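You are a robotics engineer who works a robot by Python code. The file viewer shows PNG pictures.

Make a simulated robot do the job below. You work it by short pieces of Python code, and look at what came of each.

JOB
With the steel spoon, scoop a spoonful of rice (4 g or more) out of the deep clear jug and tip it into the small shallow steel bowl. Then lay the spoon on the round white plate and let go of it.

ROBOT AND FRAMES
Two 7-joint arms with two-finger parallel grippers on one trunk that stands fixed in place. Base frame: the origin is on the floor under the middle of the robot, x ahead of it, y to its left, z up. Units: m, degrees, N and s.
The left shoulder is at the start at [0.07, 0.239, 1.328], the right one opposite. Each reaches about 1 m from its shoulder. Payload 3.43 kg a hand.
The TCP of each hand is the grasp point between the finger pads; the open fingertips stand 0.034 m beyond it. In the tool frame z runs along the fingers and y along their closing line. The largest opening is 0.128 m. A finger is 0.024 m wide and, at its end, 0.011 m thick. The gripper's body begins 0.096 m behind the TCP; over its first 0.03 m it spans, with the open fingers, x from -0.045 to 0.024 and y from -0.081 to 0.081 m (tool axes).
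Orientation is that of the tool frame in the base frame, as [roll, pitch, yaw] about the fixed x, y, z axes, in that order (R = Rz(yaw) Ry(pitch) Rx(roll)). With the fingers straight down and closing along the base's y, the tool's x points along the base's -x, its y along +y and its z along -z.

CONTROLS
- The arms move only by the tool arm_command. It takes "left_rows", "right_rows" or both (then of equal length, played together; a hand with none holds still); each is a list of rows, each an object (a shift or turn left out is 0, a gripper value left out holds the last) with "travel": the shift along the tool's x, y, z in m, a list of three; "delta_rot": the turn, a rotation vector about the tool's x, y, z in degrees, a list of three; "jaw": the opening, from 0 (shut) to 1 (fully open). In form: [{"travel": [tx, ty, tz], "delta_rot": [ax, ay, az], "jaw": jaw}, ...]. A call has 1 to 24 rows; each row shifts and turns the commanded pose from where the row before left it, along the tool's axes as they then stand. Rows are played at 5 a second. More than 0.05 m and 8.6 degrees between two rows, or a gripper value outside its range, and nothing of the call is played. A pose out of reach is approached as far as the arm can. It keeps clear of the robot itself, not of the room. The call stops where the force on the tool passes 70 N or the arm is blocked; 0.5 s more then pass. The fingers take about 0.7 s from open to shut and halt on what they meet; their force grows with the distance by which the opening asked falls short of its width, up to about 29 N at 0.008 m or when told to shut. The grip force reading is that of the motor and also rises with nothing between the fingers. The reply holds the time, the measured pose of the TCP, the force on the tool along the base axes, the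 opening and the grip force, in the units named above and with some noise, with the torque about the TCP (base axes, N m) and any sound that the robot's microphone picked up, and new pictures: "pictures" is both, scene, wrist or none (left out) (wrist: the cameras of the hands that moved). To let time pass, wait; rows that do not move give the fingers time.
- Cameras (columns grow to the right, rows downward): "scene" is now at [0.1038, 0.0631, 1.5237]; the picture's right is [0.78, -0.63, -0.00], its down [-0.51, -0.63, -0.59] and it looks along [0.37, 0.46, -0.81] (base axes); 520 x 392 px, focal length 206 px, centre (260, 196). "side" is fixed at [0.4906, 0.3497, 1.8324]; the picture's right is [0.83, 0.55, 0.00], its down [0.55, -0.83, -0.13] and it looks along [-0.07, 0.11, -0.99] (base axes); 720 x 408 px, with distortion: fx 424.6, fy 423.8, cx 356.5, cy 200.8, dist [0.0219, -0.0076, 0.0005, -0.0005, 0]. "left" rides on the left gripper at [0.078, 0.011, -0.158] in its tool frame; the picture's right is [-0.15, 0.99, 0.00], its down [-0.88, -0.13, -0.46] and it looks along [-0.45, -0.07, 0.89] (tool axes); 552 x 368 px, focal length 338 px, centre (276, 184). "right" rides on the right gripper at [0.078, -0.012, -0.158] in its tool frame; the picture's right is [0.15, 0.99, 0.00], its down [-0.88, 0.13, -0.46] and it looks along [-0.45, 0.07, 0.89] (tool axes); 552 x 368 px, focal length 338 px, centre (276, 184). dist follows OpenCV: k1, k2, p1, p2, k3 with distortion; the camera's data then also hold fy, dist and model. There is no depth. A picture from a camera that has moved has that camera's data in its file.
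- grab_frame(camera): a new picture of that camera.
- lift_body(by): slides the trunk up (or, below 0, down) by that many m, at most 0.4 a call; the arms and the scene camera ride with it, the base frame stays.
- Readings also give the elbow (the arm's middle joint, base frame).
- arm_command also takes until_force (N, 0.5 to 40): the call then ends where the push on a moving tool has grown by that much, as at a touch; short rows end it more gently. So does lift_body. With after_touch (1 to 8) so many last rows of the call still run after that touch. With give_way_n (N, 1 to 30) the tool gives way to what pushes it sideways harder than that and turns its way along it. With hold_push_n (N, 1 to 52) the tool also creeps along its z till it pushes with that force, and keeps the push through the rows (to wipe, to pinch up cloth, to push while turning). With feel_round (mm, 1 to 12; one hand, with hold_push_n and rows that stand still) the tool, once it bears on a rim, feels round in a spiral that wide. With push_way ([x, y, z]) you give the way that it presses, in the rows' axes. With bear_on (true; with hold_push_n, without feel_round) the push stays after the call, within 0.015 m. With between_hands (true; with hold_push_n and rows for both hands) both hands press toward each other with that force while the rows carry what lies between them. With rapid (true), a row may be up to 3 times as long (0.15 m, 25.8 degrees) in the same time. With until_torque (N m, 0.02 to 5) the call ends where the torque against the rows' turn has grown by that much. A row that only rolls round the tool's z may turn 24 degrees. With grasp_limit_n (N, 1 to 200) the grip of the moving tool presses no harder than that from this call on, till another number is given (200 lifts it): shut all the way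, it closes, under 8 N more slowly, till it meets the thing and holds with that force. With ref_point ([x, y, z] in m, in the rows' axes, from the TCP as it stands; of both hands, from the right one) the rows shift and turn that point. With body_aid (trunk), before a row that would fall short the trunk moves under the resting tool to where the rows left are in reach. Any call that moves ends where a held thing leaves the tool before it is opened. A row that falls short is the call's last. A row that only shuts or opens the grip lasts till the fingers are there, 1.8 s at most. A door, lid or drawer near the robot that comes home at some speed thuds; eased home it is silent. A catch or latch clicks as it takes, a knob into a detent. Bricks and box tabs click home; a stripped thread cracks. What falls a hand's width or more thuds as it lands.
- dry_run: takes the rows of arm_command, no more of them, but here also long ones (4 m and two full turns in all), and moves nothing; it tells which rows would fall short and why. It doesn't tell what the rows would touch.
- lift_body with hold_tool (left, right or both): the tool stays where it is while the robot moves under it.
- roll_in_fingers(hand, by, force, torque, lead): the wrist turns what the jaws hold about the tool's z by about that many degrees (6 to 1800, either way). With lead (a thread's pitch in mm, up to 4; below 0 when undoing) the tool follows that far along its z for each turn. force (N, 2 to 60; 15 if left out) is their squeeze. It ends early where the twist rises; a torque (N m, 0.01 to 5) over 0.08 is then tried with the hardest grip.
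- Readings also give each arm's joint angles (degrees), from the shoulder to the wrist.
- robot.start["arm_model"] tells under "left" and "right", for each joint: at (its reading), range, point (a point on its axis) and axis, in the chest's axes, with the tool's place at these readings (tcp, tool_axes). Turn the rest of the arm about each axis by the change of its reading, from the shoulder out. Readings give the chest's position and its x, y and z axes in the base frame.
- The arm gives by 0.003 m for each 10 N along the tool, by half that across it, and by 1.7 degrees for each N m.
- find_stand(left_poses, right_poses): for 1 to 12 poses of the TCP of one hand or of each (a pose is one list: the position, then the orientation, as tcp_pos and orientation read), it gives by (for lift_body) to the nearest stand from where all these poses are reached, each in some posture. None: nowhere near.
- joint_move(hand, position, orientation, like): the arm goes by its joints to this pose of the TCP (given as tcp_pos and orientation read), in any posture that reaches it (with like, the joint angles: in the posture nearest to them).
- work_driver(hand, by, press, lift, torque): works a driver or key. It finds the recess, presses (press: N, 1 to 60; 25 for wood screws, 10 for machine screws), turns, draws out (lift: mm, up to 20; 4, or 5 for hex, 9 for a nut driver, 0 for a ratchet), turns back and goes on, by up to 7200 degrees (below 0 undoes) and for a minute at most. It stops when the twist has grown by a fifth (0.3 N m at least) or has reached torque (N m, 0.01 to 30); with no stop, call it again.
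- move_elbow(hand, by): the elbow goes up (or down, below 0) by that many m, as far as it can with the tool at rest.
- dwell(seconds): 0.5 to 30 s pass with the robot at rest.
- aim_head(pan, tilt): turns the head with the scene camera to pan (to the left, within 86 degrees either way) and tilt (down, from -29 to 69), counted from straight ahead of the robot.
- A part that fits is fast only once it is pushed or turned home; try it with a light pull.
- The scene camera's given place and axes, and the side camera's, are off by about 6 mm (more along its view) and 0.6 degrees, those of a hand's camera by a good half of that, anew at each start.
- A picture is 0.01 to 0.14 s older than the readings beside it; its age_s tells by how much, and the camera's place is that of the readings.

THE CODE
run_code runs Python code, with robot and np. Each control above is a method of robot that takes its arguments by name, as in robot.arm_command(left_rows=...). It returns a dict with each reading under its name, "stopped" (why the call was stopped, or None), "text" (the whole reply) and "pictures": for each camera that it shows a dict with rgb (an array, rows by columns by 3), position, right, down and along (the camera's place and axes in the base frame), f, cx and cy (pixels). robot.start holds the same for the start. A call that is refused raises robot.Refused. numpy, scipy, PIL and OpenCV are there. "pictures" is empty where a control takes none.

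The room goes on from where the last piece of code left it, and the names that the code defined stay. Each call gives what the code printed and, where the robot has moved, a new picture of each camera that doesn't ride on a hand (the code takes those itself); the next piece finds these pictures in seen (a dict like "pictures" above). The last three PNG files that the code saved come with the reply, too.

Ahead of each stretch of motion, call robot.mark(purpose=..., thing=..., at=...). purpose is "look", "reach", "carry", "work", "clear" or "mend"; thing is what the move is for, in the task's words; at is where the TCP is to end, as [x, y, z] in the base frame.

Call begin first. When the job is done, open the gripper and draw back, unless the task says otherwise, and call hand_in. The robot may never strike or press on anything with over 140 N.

Request:
begin()

```text
The code runs in /workdir/runs/start0.
time_s: 0.0
left_tcp_pos: [0.432, 0.5517, 1.0846]
left_orientation: [-179.9, -0.2, -180.0]
left_ft_force: [-0.6, 0.9, -1.5]
left_ft_torque: [0.04, 0.02, -0.01]
left_gripper_width: 0.128
left_grasp_force: 0.0
left_joint angles: [14.3, 84.5, -10.2, 114.8, 86.8, -96.0, 25.8]
left_elbow: [0.1148, 0.6651, 1.2883]
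right_tcp_pos: [0.6306, 0.0237, 1.0354]
right_orientation: [-180.0, -0.1, -180.0]
right_ft_force: [-0.4, 0.1, 0.4]
right_ft_torque: [-0.03, 0.01, 0.0]
right_gripper_width: 0.1279
right_grasp_force: 0.0
right_joint angles: [71.2, 8.7, -69.4, 83.5, -111.2, 104.3, -111.3]
right_elbow: [0.4806, -0.2723, 1.2019]
trunk travel left (down, up): [-0.808, 0.132]
chest position: [0.0043, 0.003, 1.3266]
chest axes: [[1.0, 0.0004, -0.0036], [-0.0004, 1.0, -0.0022], [0.0036, 0.0022, 1.0]]
head pan, tilt: [51.0, 53.7]
at 0 s; pictures: scene, side
```

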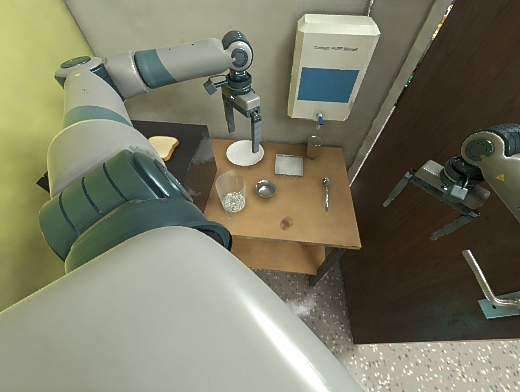

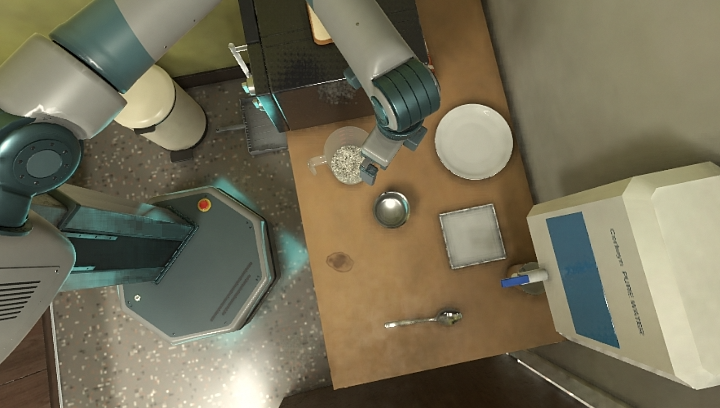

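```python
from PIL import Image
import cv2, json
print(robot.start.keys())
print(robot.start['arm_model'])
fr={}
for c in ['scene','side','left','right']:
    r=robot.grab_frame(camera=c)
    print(r.keys())
    p=r['pictures'][c]
    fr[c]=p
    print(c,{k:v for k,v in p.items() if k!='rgb'})
def save(name,rgb,box=None,s=1):
    im=Image.fromarray(rgb)
    if box: im=im.crop(box)
    im=im.resize((int(im.width*s),int(im.height*s)),Image.BICUBIC)
    im.save(name)
save('left0.png',fr['left']['rgb'],s=2)
save('side0.png',fr['side']['rgb'],box=(270,70,570,400),s=4)
save('scene0.png',fr['scene']['rgb'],box=(180,100,380,280),s=6)
```

```text
dict_keys(['stopped', 'text', 'time_s', 'left_tcp_pos', 'left_orientation', 'left_ft_force', 'left_ft_torque', 'left_gripper_width', 'left_grasp_force', 'left_joint angles', 'left_elbow', 'right_tcp_pos', 'right_orientation', 'right_ft_force', 'right_ft_torque', 'right_gripper_width', 'right_grasp_force', 'right_joint angles', 'right_elbow', 'trunk travel left (down, up)', 'chest position', 'chest axes', 'head pan, tilt', 'pictures', 'arm_model'])
{'left': {'at': [14.33, 84.51, -10.19, 114.82, 86.81, -95.96, 25.84], 'range': [[-66.0, 170.0], [-23.0, 147.0], [-147.0, 147.0], [2.0, 144.0], [-164.0, 164.0], [-115.0, 115.0], [-172.0, 172.0]], 'point': [[0.0653, 0.1604, 0.0009], [0.0653, 0.2366, 0.0011], [0.0684, 0.3645, -0.0105], [0.1081, 0.6625, -0.0351], [0.2188, 0.6451, -0.0252], [0.4236, 0.5459, -0.0006], [0.4239, 0.5461, -0.0556]], 'axis': [[0.0, -1.0, -0.0022], [0.968, -0.0005, 0.251], [-0.024, -0.9956, 0.0905], [0.0747, -0.092, -0.993], [-0.8947, 0.4334, -0.1075], [-0.4354, -0.9002, -0.0053], [-0.0056, -0.0032, 1.0]], 'slides': [False, False, False, False, False, False, False], 'tcp': [0.425, 0.5467, -0.2366], 'tool_axes': [[-1.0, -0.0005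, -0.0056], [-0.0005, 1.0, 0.0032], [0.0056, 0.0032, -1.0]]}, 'right': {'at': [71.2, 8.71, -69.43, 83.53, -111.22, 104.33, -111.3], 'range': [[-66.0, 170.0], [-23.0, 147.0], [-147.0, 147.0], [2.0, 144.0], [-164.0, 164.0], [-115.0, 115.0], [-172.0, 172.0]], 'point': [[0.0653, -0.1662, 0.0002], [0.0653, -0.2423, 0.0001], [0.1857, -0.2617, -0.0405], [0.4747, -0.2767, -0.1256], [0.5419, -0.1878, -0.1097], [0.6221, 0.0186, -0.0519], [0.6224, 0.0188, -0.1069]], 'axis': [[0.0, -1.0, -0.0022], [-0.3188, 0.002, -0.9478], [0.9369, -0.1507, -0.3155], [0.2481, -0.3493, 0.9036], [0.3503, 0.9019, 0.2525], [-0.9317, 0.3631, -0.0044], [0.006, 0.0032, -1.0]], 'slides': [False, False, False, False, False, False, False], 'tcp': [0.6235, 0.0194, -0.2879], 'tool_axes': [[-1.0, -0.0001, -0.006], [-0.0001, 1.0, 0.0032], [0.006, 0.0032, -1.0]]}}
dict_keys(['stopped', 'text', 'taken', 'pictures'])
scene {'position': array([0.1038, 0.0631, 1.5237]), 'right': array([ 0.7778, -0.6285, -0.0014]), 'down': array([-0.5089, -0.6284, -0.5883]), 'along': array([ 0.3689,  0.4583, -0.8086]), 'f': 206.5, 'cx': 260.0, 'cy': 196.0, 'age_s': 0.03}
dict_keys(['stopped', 'text', 'taken', 'pictures'])
side {'position': array([0.4906, 0.3497, 1.8324]), 'right': array([0.8349, 0.5504, 0.    ]), 'down': array([ 0.5459, -0.8281, -0.1275]), 'along': array([-0.0702,  0.1064, -0.9918]), 'f': 424.6, 'cx': 356.5, 'cy': 200.8, 'fy': 423.8, 'dist': array([ 0.0219, -0.0076,  0.0005, -0.0005,  0.    ]), 'model': 'radial', 'age_s': 0.028}
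dict_keys(['stopped', 'text', 'taken', 'pictures'])
left {'position': array([0.3537, 0.5614, 1.2448]), 'right': array([ 0.1462,  0.9893, -0.0021]), 'down': array([ 0.8811, -0.1292,  0.455 ]), 'along': array([ 0.4499, -0.0684, -0.8904]), 'f': 337.9, 'cx': 276.0, 'cy': 184.0, 'age_s': 0.048}
dict_keys(['stopped', 'text', 'taken', 'pictures'])
right {'position': array([0.555 , 0.0116, 1.1938]), 'right': array([-1.469e-01,  9.891e-01, -5.000e-04]), 'down': array([0.8811, 0.1312, 0.4545]), 'along': array([ 0.4496,  0.0663, -0.8908]), 'f': 337.9, 'cx': 276.0, 'cy': 184.0, 'age_s': 0.026}
at 0 s; pictures: left0.png, side0.png, scene0.png
```

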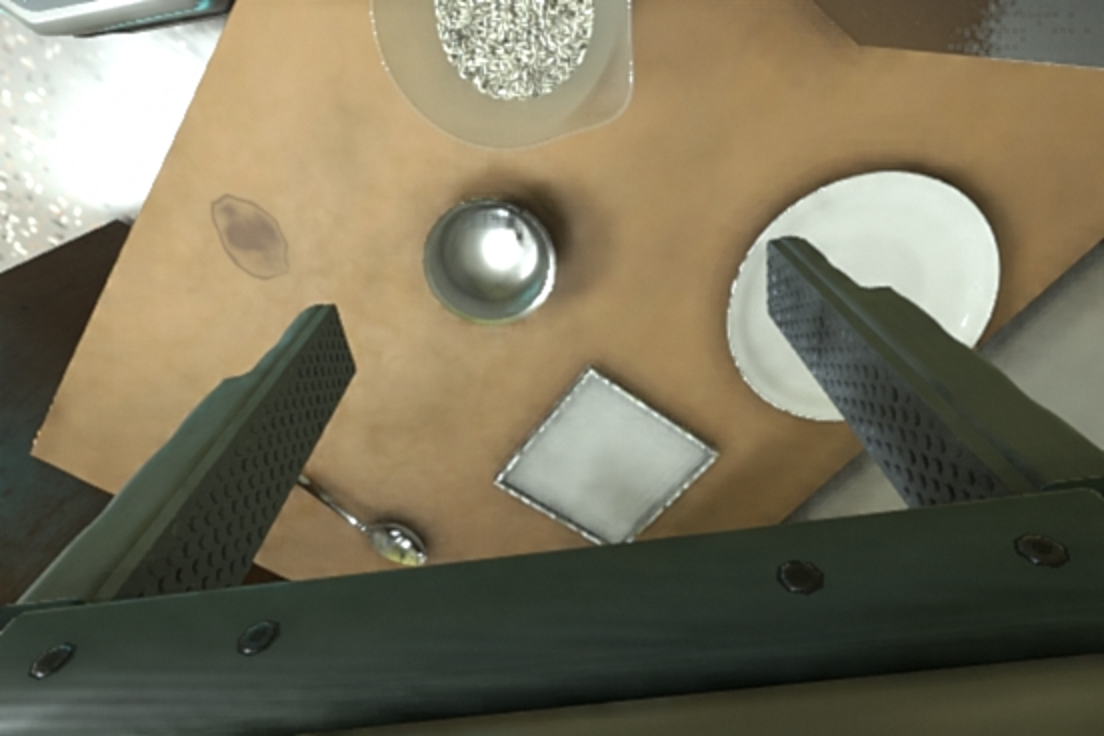

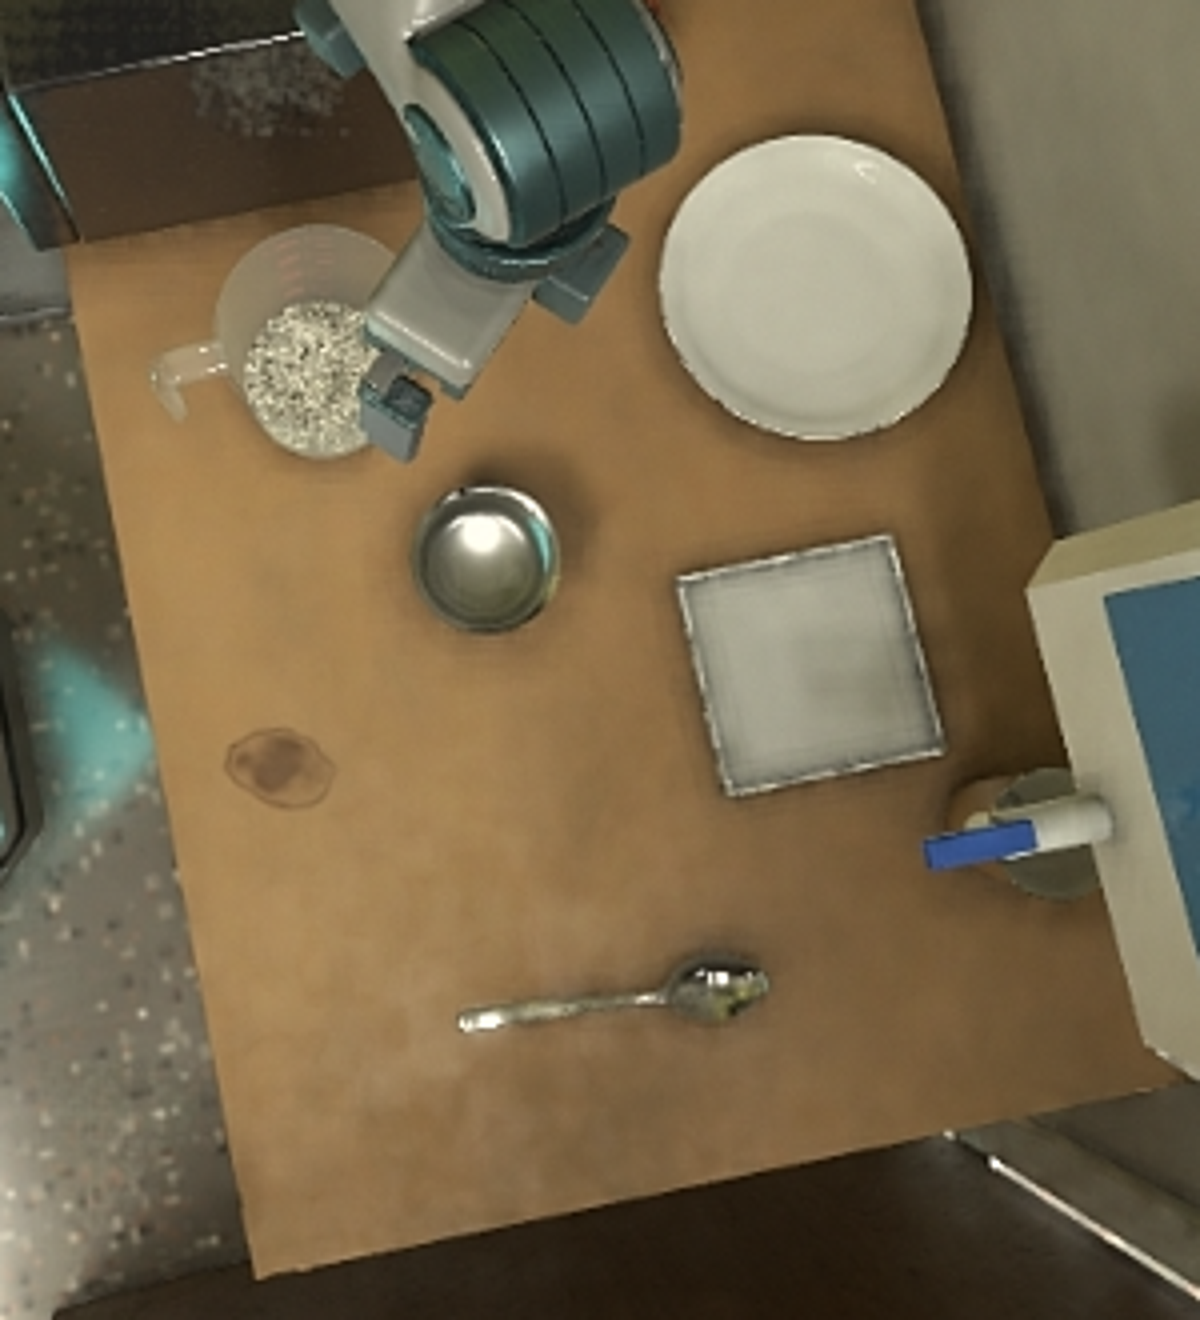

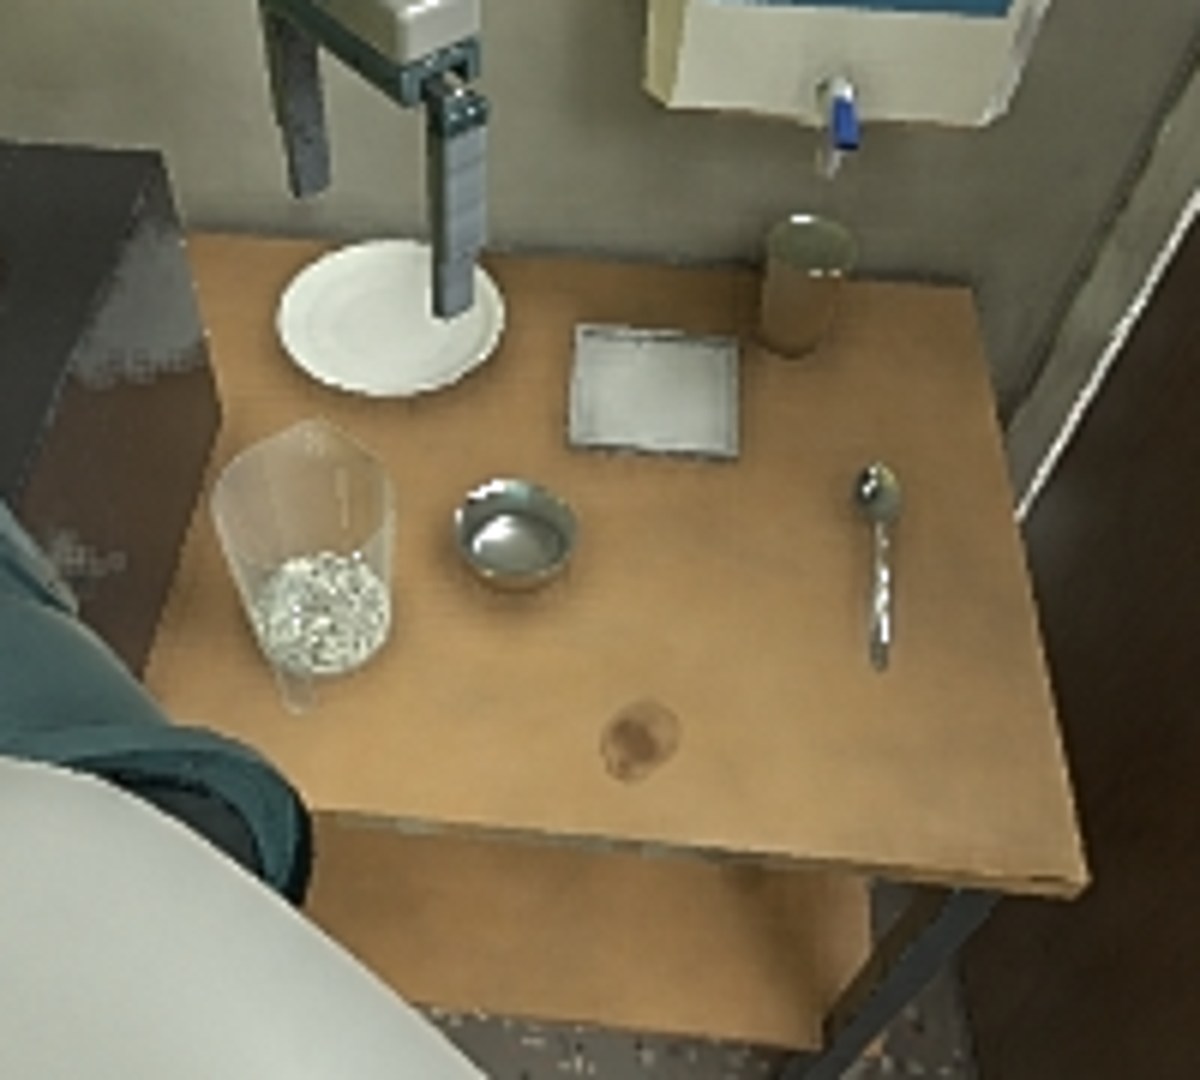

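```python
save('right0.png',fr['right']['rgb'],s=2)
def ray(p,u,v):
    f=p['f']; fy=p.get('fy',f)
    x=(u-p['cx'])/f; y=(v-p['cy'])/fy
    if 'dist' in p:
        K=np.array([[f,0,p['cx']],[0,fy,p['cy']],[0,0,1.]])
        q=cv2.undistortPoints(np.array([[[u,v]]],float),K,np.array(p['dist'],float))[0,0]
        x,y=q
    d=np.array(p['along'])+x*np.array(p['right'])+y*np.array(p['down'])
    return np.array(p['position'],float),d/np.linalg.norm(d)
def proj(p,X):
    X=np.atleast_2d(X)-p['position']
    x=X@p['right']/(X@p['along']); y=X@p['down']/(X@p['along'])
    if 'dist' in p:
        k1,k2,p1,p2,k3=p['dist']; r2=x*x+y*y
        s=1+k1*r2+k2*r2*r2
        x,y=x*s+2*p1*x*y+p2*(r2+2*x*x), y*s+p1*(r2+2*y*y)+2*p2*x*y
    return np.c_[x*p['f']+p['cx'],y*p.get('fy',p['f'])+p['cy']]
def tri(obs):
    A=np.zeros((3,3));b=np.zeros(3);rs=[]
    for p,u,v in obs:
        o,d=ray(p,u,v);M=np.eye(3)-np.outer(d,d);A+=M;b+=M@o;rs.append((o,M))
    X=np.linalg.solve(A,b)
    return X,[round(float(np.linalg.norm(M@(X-o))),4) for o,M in rs]
def onz(p,u,v,z):
    o,d=ray(p,u,v);return o+d*(z-o[2])/d[2]
S=lambda u,v:(fr['side'],270+u/4,70+v/4)
C=lambda u,v:(fr['scene'],180+u/6,100+v/6)
L=lambda u,v:(fr['left'],u/2,v/2)
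np.set_printoptions(precision=4,suppress=True)
pts={'tablecorner':[S(257,1279),C(1088,880),L(31,455)],
'stain':[S(277,767),C(641,742),L(249,236)],
'trayNL':[S(678,578),C(569,445),L(591,366)],
'trayNR':[S(729,797),C(739,458),L(496,484)],
'trayFL':[S(891,536),C(577,324),L(719,454)],
'bowl':[S(487,559),C(516,527),L(490,259)],
'spoontip':[S(769,984),C(874,462),L(427,562)],
'spoonend':[S(458,1022),C(878,668)],
'plate':[S(816,287),C(391,317)],
}
for k,o in pts.items(): print(k,*tri(o))
```

```text
tablecorner [0.621  0.0546 0.7464] [0.0055, 0.0078, 0.0029]
stain [0.46   0.3152 0.7475] [0.0043, 0.006, 0.0018]
trayNL [0.6065 0.5568 0.7481] [0.0055, 0.0071, 0.0017]
trayNR [0.7074 0.4572 0.7507] [0.0051, 0.0079, 0.0038]
trayFL [0.7038 0.6553 0.7559] [0.0077, 0.0084, 0.0008]
bowl [0.4962 0.496  0.7828] [0.0071, 0.0069, 0.0016]
spoontip [0.7837 0.377  0.759 ] [0.0092, 0.0099, 0.0018]
spoonend [0.6402 0.2494 0.7431] [0.0071, 0.0071]
plate [0.579  0.7691 0.7542] [0.0076, 0.0076]
at 0 s; pictures: right0.png
```

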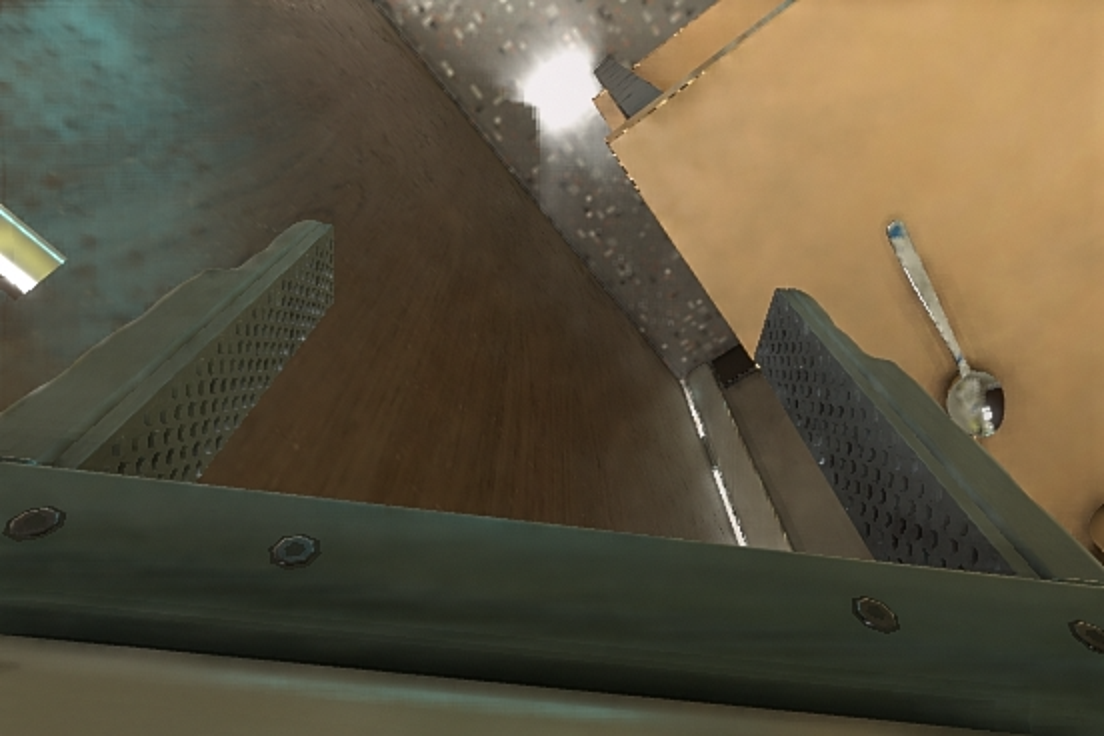

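```python
def avg(c,n=6):
    ims=[]
    for i in range(n):
        p=robot.grab_frame(camera=c)['pictures'][c]; ims.append(p['rgb'].astype(float))
    p=dict(p); p['rgb']=np.mean(ims,0).round().astype(np.uint8); return p
for c in fr: fr[c]=avg(c)
save('a.png',fr['right']['rgb'],box=(420,90,540,240),s=8)
save('b.png',fr['left']['rgb'],box=(150,0,350,180),s=6)
save('c.png',fr['scene']['rgb'],box=(205,160,285,225),s=14)
```

```text
at 0 s; pictures: a.png, b.png, c.png
```

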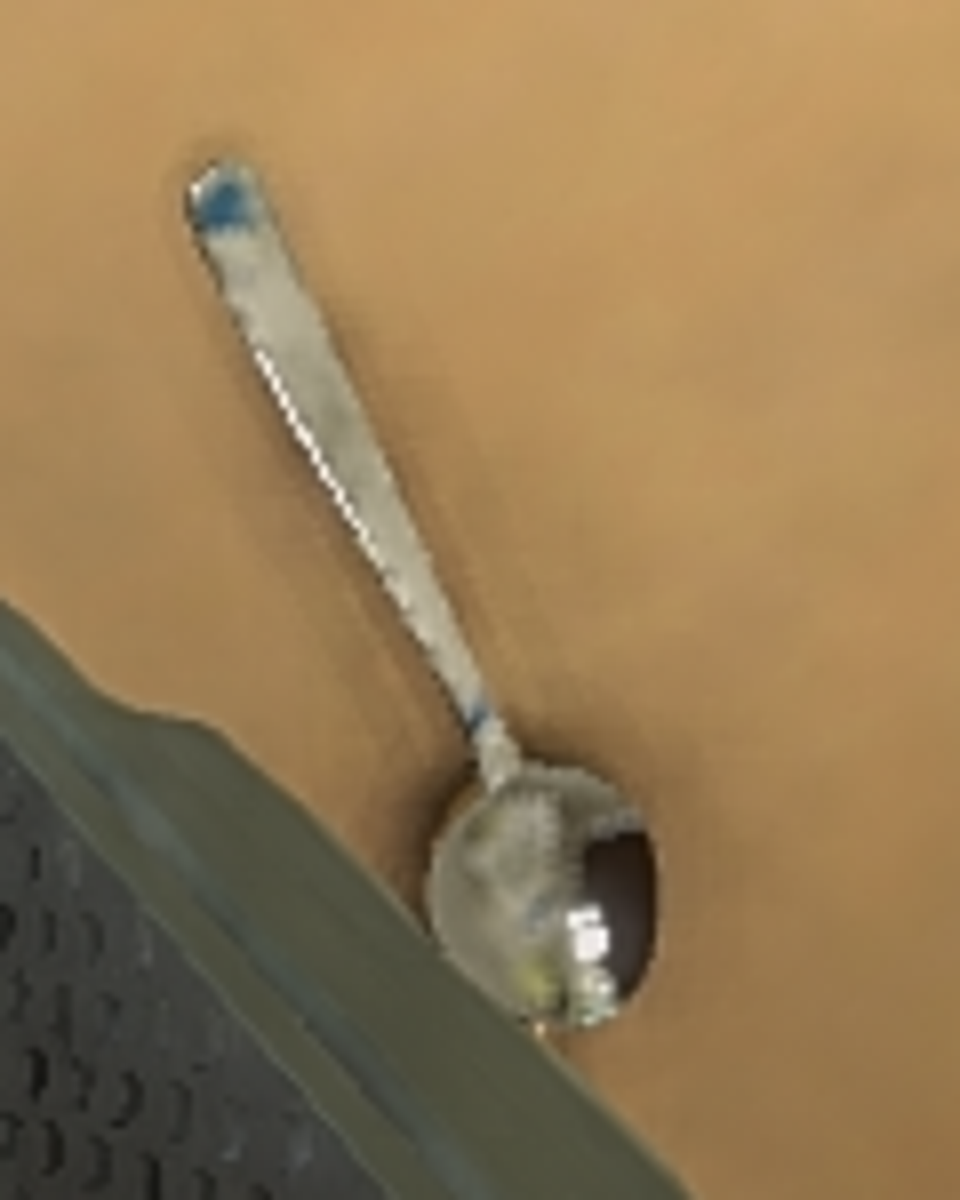

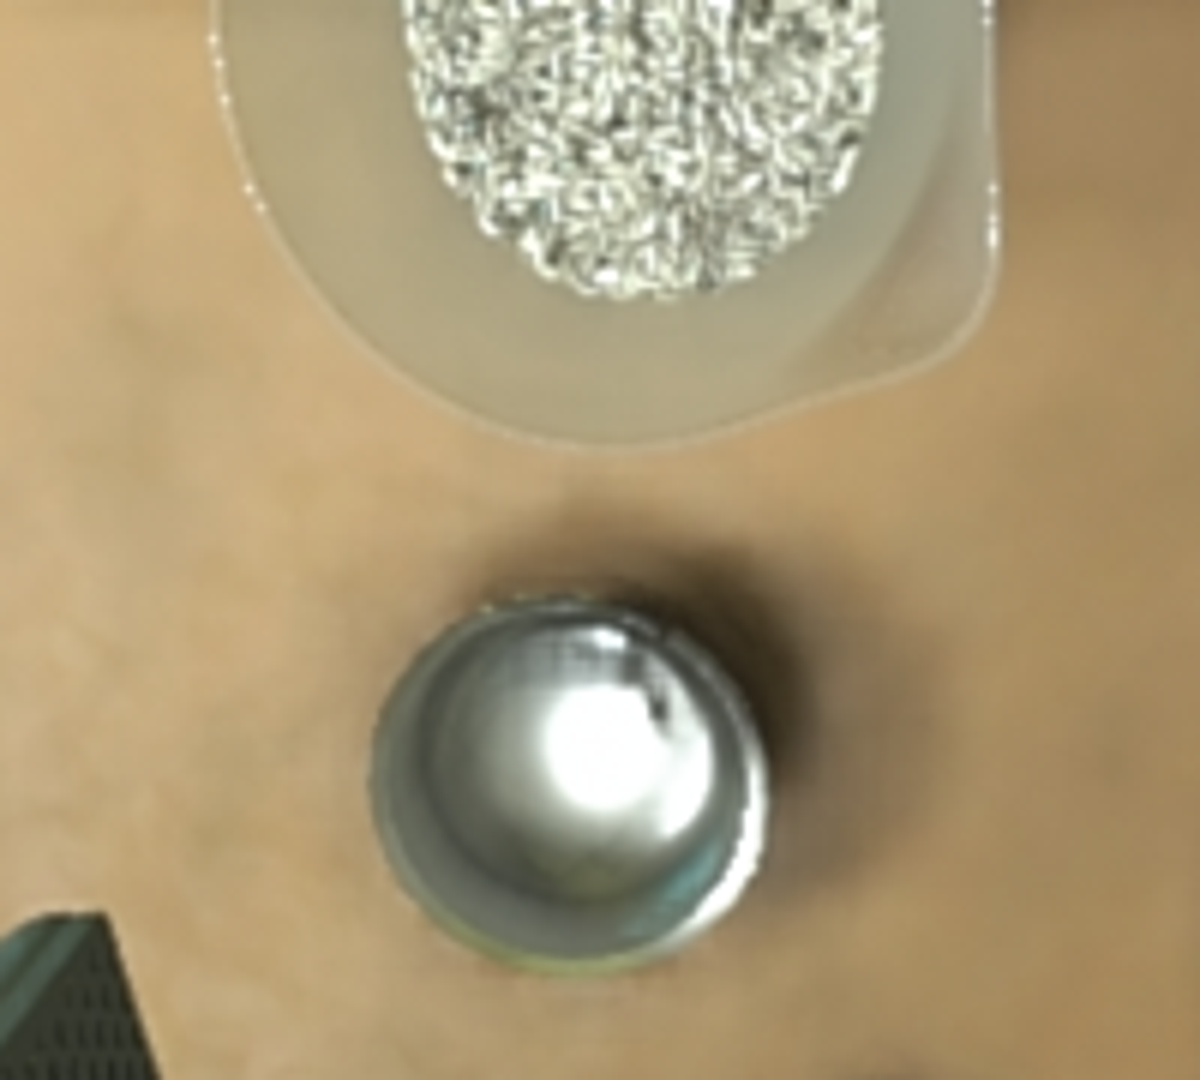

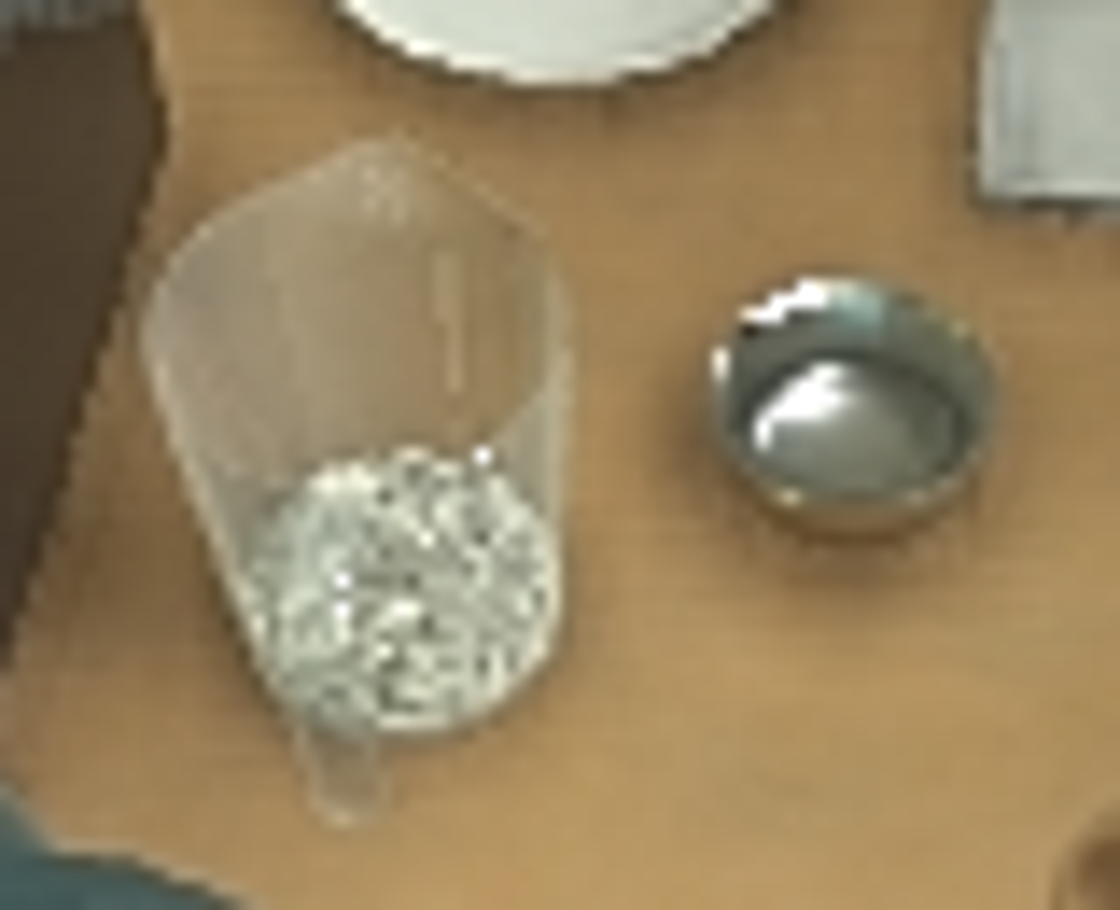

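```python
save('a.png',fr['side']['rgb'],box=(295,115,420,235),s=9)
save('b.png',fr['side']['rgb'],box=(375,295,475,345),s=12)
save('c.png',fr['side']['rgb'],s=2)
```

```text
at 0 s; pictures: a.png, b.png, c.png
```

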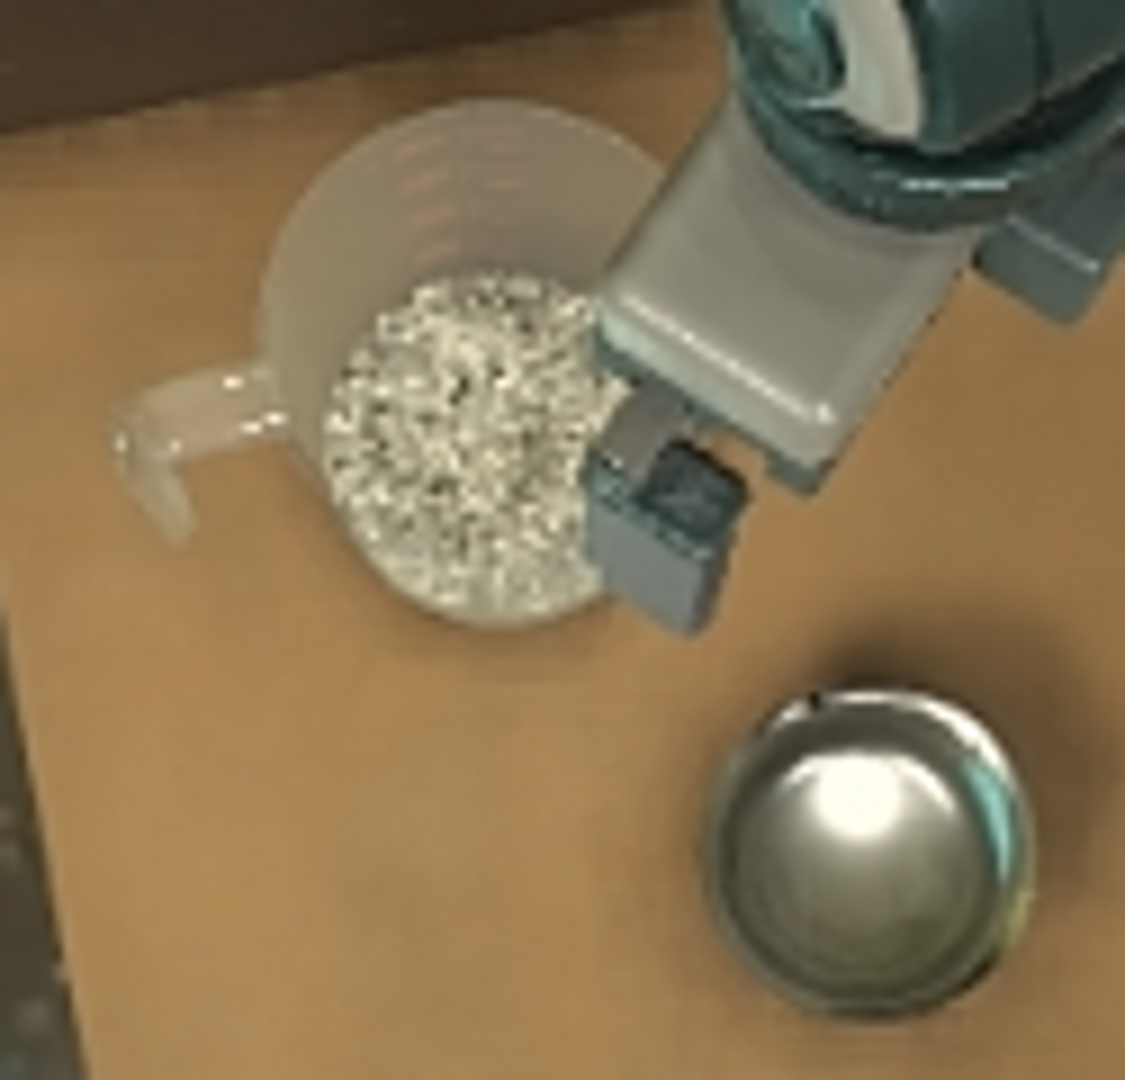

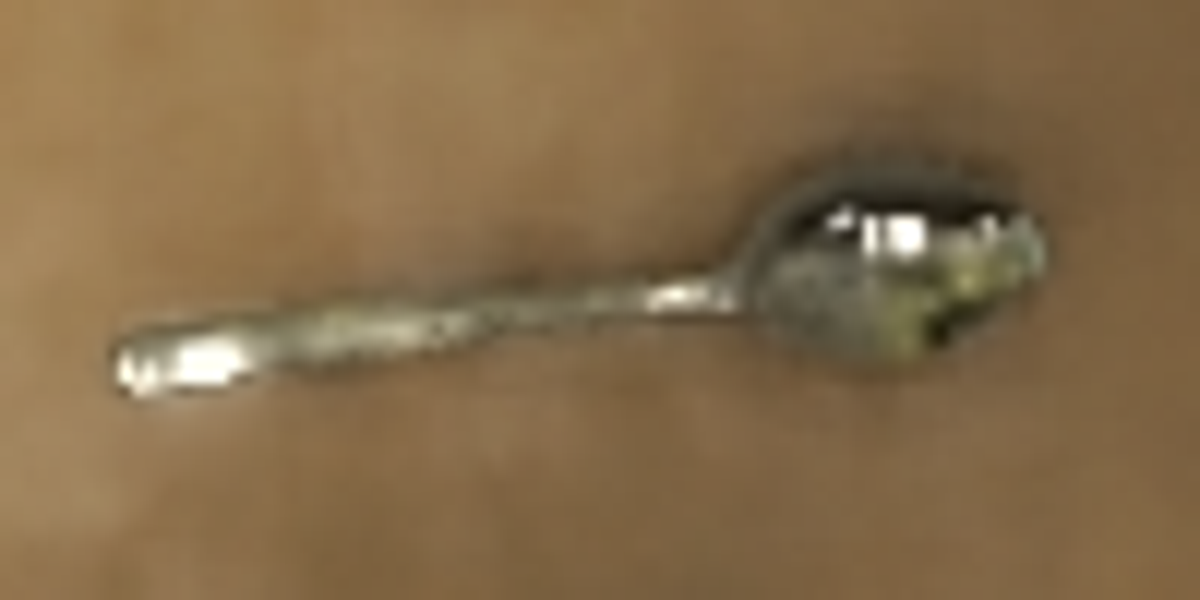

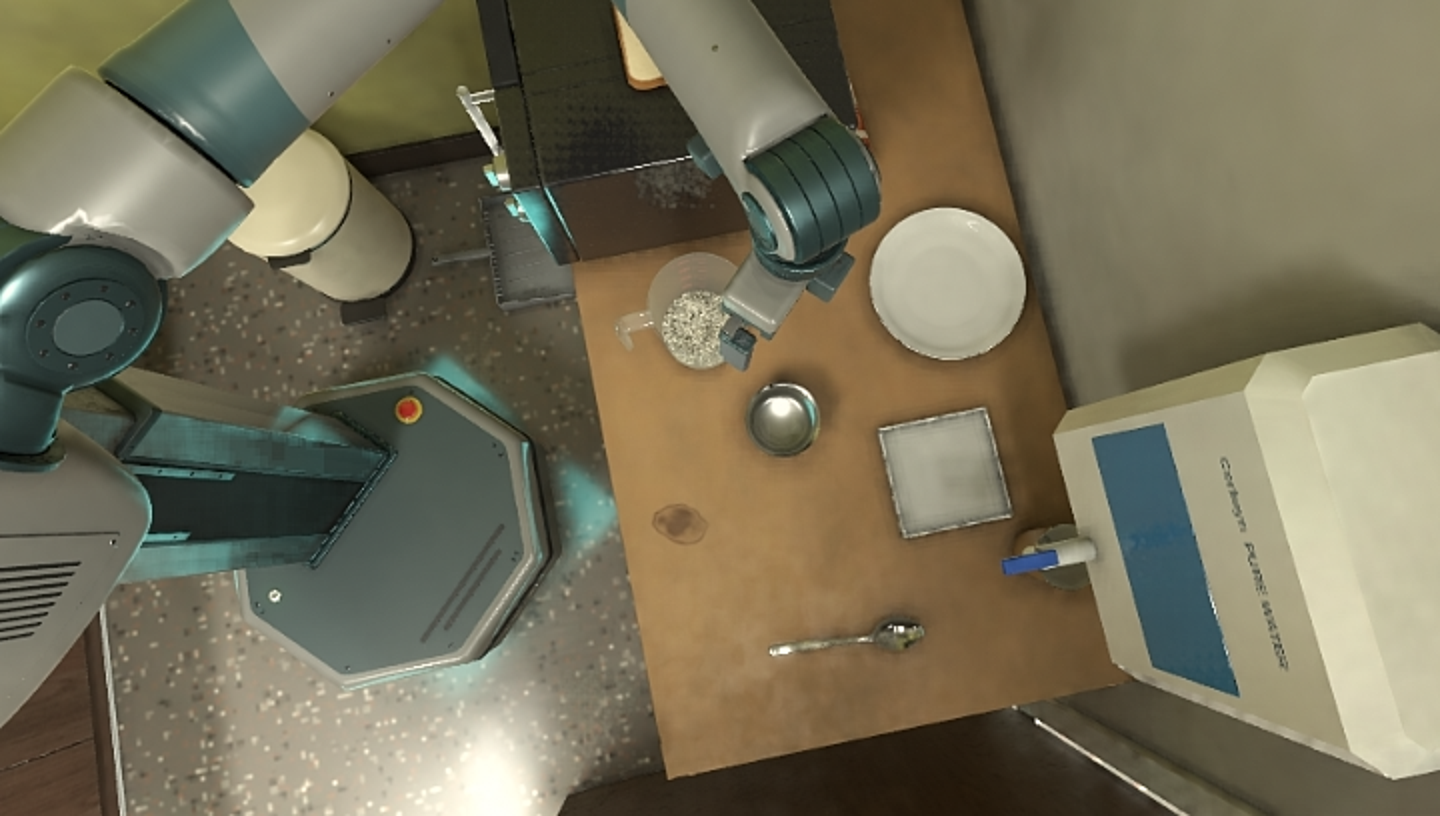

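```python
from scipy.optimize import least_squares
from scipy.spatial.transform import Rotation as Ro
def adj(p,v):
    q=dict(p); R=Ro.from_rotvec(v[3:6]).as_matrix()
    q['position']=np.array(p['position'])+v[:3]
    for k in ['right','down','along']: q[k]=R@np.array(p[k])
    return q
cams=['scene','side','left','right']
s=lambda u,v:('side',270+u/4,70+v/4)
c=lambda u,v:('scene',180+u/6,100+v/6)
l=lambda u,v:('left',u/2,v/2)
r_=lambda u,v:('right',u/2,v/2)
ra=lambda u,v:('right',420+u/8,90+v/8)
lb=lambda u,v:('left',150+u/6,v/6)
cc=lambda u,v:('scene',205+u/14,160+v/14)
sa=lambda u,v:('side',295+u/9,115+v/9)
sb=lambda u,v:('side',375+u/12,295+v/12)
P={'tablecorner':[s(257,1279),c(1088,878),l(31,455),r_(608,143)],
'stain':[s(277,767),c(641,742),l(249,236)],
'trayNL':[s(678,578),c(569,445),l(591,366)],
'trayNR':[s(729,797),c(739,458),l(496,484)],
'trayFL':[s(891,536),c(577,324),l(719,454)],
'trayFR':[s(945,752),c(740,337)],
'spoontip':[sb(1046,245),c(874,461),l(427,562),ra(590,1028)],
'spoonneck':[sb(745,293),c(880,520),l(366,530),ra(502,778)],
'spoonend':[sb(112,372),c(878,668),ra(213,163)],
'spout':[cc(385,138),lb(975,330)],
'ovencorner':[c(221,415),l(860,44)],
}
circ={'bowl':[sa(868,688),sa(1036,855),sa(868,1023),sa(703,855),lb(570,597),lb(768,790),lb(570,977),lb(370,785),cc(710,390),cc(997,400),cc(850,277),cc(850,512)],
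'jugrim':[sa(490,99),sa(262,320),sa(330,170),sa(640,150),lb(213,40),lb(255,200),lb(400,378),lb(610,448),lb(750,422),cc(143,325),cc(195,235),cc(572,320),cc(520,400)],
'rice':[sa(490,272),sa(325,440),sa(372,325),sa(590,300),lb(403,10),lb(450,180),lb(640,298),lb(810,235),lb(882,30),cc(410,448),cc(255,560),cc(552,560),cc(300,480),cc(520,480)],
'plate':[s(816,135),s(973,290),s(816,440),s(660,287),c(277,320),c(391,396),c(505,320),c(391,239),l(893,171),l(1000,270),l(727,320),l(830,421)],
}
names=list(P); cn=list(circ)
x0=np.r_[np.zeros(24),np.concatenate([tri([(fr[a],u,v) for a,u,v in P[k]])[0] for k in names]),[.496,.496,.78,.045, .36,.53,.88,.06, .36,.53,.78,.05, .58,.77,.77,.1]]
def res(x):
    cs={k:adj(fr[k],x[6*i:6*i+6]) for i,k in enumerate(cams)}
    R=[]
    for i,k in enumerate(cams):
        sg=(0.005,0.008) if i<2 else (0.0025,0.0045)
        R+=list(x[6*i:6*i+3]/sg[0])+list(x[6*i+3:6*i+6]/sg[1])
    for j,k in enumerate(names):
        X=x[24+3*j:27+3*j]
        for a,u,v in P[k]: R+=list((proj(cs[a],X)[0]-[u,v])/0.6)
    o=24+3*len(names)
    for j,k in enumerate(cn):
        cx,cy,cz,rr=x[o+4*j:o+4*j+4]
        for a,u,v in circ[k]:
            X=onz(cs[a],u,v,cz); d=np.linalg.norm(X-cs[a]['position'])
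            R.append((np.hypot(X[0]-cx,X[1]-cy)-rr)/d*cs[a]['f']/0.6)
    zz=lambda k:x[24+3*names.index(k)+2]
    R.append((zz('tablecorner')-zz('stain'))/0.0005)
    for k in ['trayNR','trayFL','trayFR']: R.append((zz(k)-zz('trayNL'))/0.0005)
    return np.array(R)
sol=least_squares(res,x0,loss='soft_l1')
x=sol.x
for i,k in enumerate(cams): print(k,x[6*i:6*i+3],np.degrees(x[6*i+3:6*i+6]))
for j,k in enumerate(names): print(k,x[24+3*j:27+3*j])
o=24+3*len(names)
for j,k in enumerate(cn): print(k,x[o+4*j:o+4*j+4])
print(np.round(res(x),1))
cadj={k:x[6*i:6*i+6].copy() for i,k in enumerate(cams)}
cs={k:adj(fr[k],cadj[k]) for k in cams}
```

```text
scene [ 0.0027 -0.      0.002 ] [-0.1685 -0.135  -0.2525]
side [-0.0017  0.0002 -0.0004] [0.18   0.2177 0.0577]
left [-0.0014 -0.0003  0.0011] [-0.0496  0.0012 -0.2456]
right [ 0.0011  0.0003 -0.0016] [-0.088  -0.0321  0.0799]
tablecorner [0.6173 0.0556 0.7528]
stain [0.4582 0.315  0.7528]
trayNL [0.6017 0.5537 0.7591]
trayNR [0.7038 0.4558 0.7591]
trayFL [0.7021 0.6525 0.7591]
trayFR [0.8007 0.5537 0.7591]
spoontip [0.7811 0.3752 0.7633]
spoonneck [0.7315 0.3322 0.769 ]
spoonend [0.6366 0.2478 0.7559]
spout [0.3946 0.5893 0.8982]
ovencorner [0.3935 0.7513 0.7694]
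bowl [0.4957 0.4937 0.7901 0.0464]
jugrim [0.3458 0.5377 0.9025 0.0585]
rice [0.3448 0.5375 0.7757 0.0489]
plate [0.5765 0.7617 0.7698 0.1006]
[ 0.5 -0.   0.4 -0.4 -0.3 -0.6 -0.3  0.  -0.1  0.4  0.5  0.1 -0.5 -0.1
  0.4 -0.2  0.  -1.   0.4  0.1 -0.6 -0.3 -0.1  0.3  0.   0.   0.1  0.1
 -0.4 -0.5  0.2  0.4  0.1  0.8 -0.6 -0.1  0.1 -0.2 -1.6  0.  -0.6 -0.5
  0.2  0.7  0.5  0.5 -0.2 -1.2 -0.2 -0.8  0.1 -0.1  0.2  0.7  0.1  0.
  0.1  0.4 -1.6  0.2  0.8 -0.4  0.9  0.5 -0.2  0.1  0.1 -0.3 -1.1 -0.6
  0.1  0.2  0.3  0.6 -0.2  0.1  0.1 -0.3  0.7 -0.5 -0.1 -0.2  1.2 -0.2
  0.  -0.2  0.5 -0.   0.  -0.1 -0.2 -0.4  0.  -0.6 -0.1  0.2 -0.1  0.2
  0.3 -0.3  0.7  0.8  0.6 -0.2 -0.2  0.  -0.   0.2  0.  -0.3  0.1  0.3
 -1.   1.  -0.7 -0.3  0.2  0.  -0.8  0.6 -0.5 -0.7  1.   0.1 -0.  -1.
 -0.3  0.4  0.8  0.3 -0.3 -0.1 -0.3  0.3  0.5  0.3  0.4  0.  -0.2 -0.1
  0.1 -0.1  0.1  0.   0. ]
at 0 s; pictures: none, as the robot has not moved
```

```python
def T3(*obs): return tri([(cs[a],u,v) for a,u,v in obs])
def Z(ob,z): return onz(cs[ob[0]],ob[1],ob[2],z)
U=np.array([1,1,0])/2**.5; V=np.array([-1,1,0])/2**.5
uv=lambda X:np.array([X@U,X@V,X[2]])
s2=lambda u,v:('side',u/2,v/2)
c1=lambda u,v:('scene',u,v)
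for k,o in {'handle low end':[sa(180,540),cc(345,825)],'oven top far':[c(160,152),s2(862,128)],
 'heater BL':[s2(1055,433),c(668,107)],'heater BR':[s2(1115,665),c(985,124)],'tap':[s2(1003,567),c(846,148)],
 'door low near':[s2(565,795),c1(352,345)],'doorhandle tip':[c1(467,252),r_(55,270)]}.items():
    X,e=T3(*o); print(k,X,uv(X),e)
for z in [.9,.885]:
    for o in [sa(270,395),sa(120,430),sa(200,375),sa(215,440)]:
        X=Z(o,z);print(z,X,uv(X))
for k,o,z in [('oven near bottom',s2(577,262),.765),('oven near top',s2(540,187),1.0),('door hinge',s2(1015,708),0),('door near',s2(565,795),0),('door near',c1(352,345),0),('table edge',s2(578,300),.753),('table back',s2(1065,400),.753),('table back',s2(962,0),.753)]:
    X=Z(o,z);print(k,X,uv(X))
print(uv(np.array([.3455,.5376,.9])))
save('a.png',fr['scene']['rgb'],s=2.5)
```

```text
handle low end [0.2826 0.467  0.7783] [0.5301 0.1304 0.7783] [0.0051, 0.0051]
oven top far [0.398  0.7573 1.0166] [0.8169 0.254  1.0166] [0.002, 0.002]
heater BL [0.7247 0.602  0.9956] [ 0.9382 -0.0868  0.9956] [0.0001, 0.0001]
heater BR [0.8822 0.4411 0.9991] [ 0.9357 -0.3119  0.9991] [0.0004, 0.0004]
tap [0.7369 0.4563 1.0349] [ 0.8437 -0.1985  1.0349] [0.0005, 0.0005]
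door low near [ 0.5458 -0.2911 -0.0134] [ 0.1801 -0.5918 -0.0134] [0.0043, 0.0043]
doorhandle tip [ 0.639  -0.1192  1.0136] [ 0.3676 -0.5361  1.0136] [0.0033, 0.0033]
0.9 [0.3079 0.4931 0.9   ] [0.5664 0.131  0.9   ]
0.9 [0.2817 0.4651 0.9   ] [0.5281 0.1297 0.9   ]
0.9 [0.2904 0.4877 0.9   ] [0.5503 0.1395 0.9   ]
0.9 [0.3029 0.4761 0.9   ] [0.5508 0.1225 0.9   ]
0.885 [0.3049 0.4954 0.885 ] [0.566  0.1347 0.885 ]
0.885 [0.2784 0.467  0.885 ] [0.5271 0.1334 0.885 ]
0.885 [0.2872 0.49   0.885 ] [0.5496 0.1433 0.885 ]
0.885 [0.2999 0.4781 0.885 ] [0.5501 0.126  0.885 ]
oven near bottom [0.1615 0.5231 0.765 ] [0.4841 0.2557 0.765 ]
oven near top [0.1572 0.5292 1.    ] [0.4854 0.263  1.    ]
door hinge [1.2251 0.3625 0.    ] [ 1.1226 -0.61    0.    ]
door near [ 0.5472 -0.2906  0.    ] [ 0.1815 -0.5924  0.    ]
door near [ 0.5398 -0.284   0.    ] [ 0.1809 -0.5825  0.    ]
table edge [0.1879 0.4837 0.753 ] [0.4749 0.2092 0.753 ]
table back [0.7824 0.7187 0.753 ] [ 1.0614 -0.045   0.753 ]
table back [0.3866 1.1165 0.753 ] [1.0628 0.5162 0.753 ]
[0.6244 0.1358 0.9   ]
at 0 s; pictures: a.png
```

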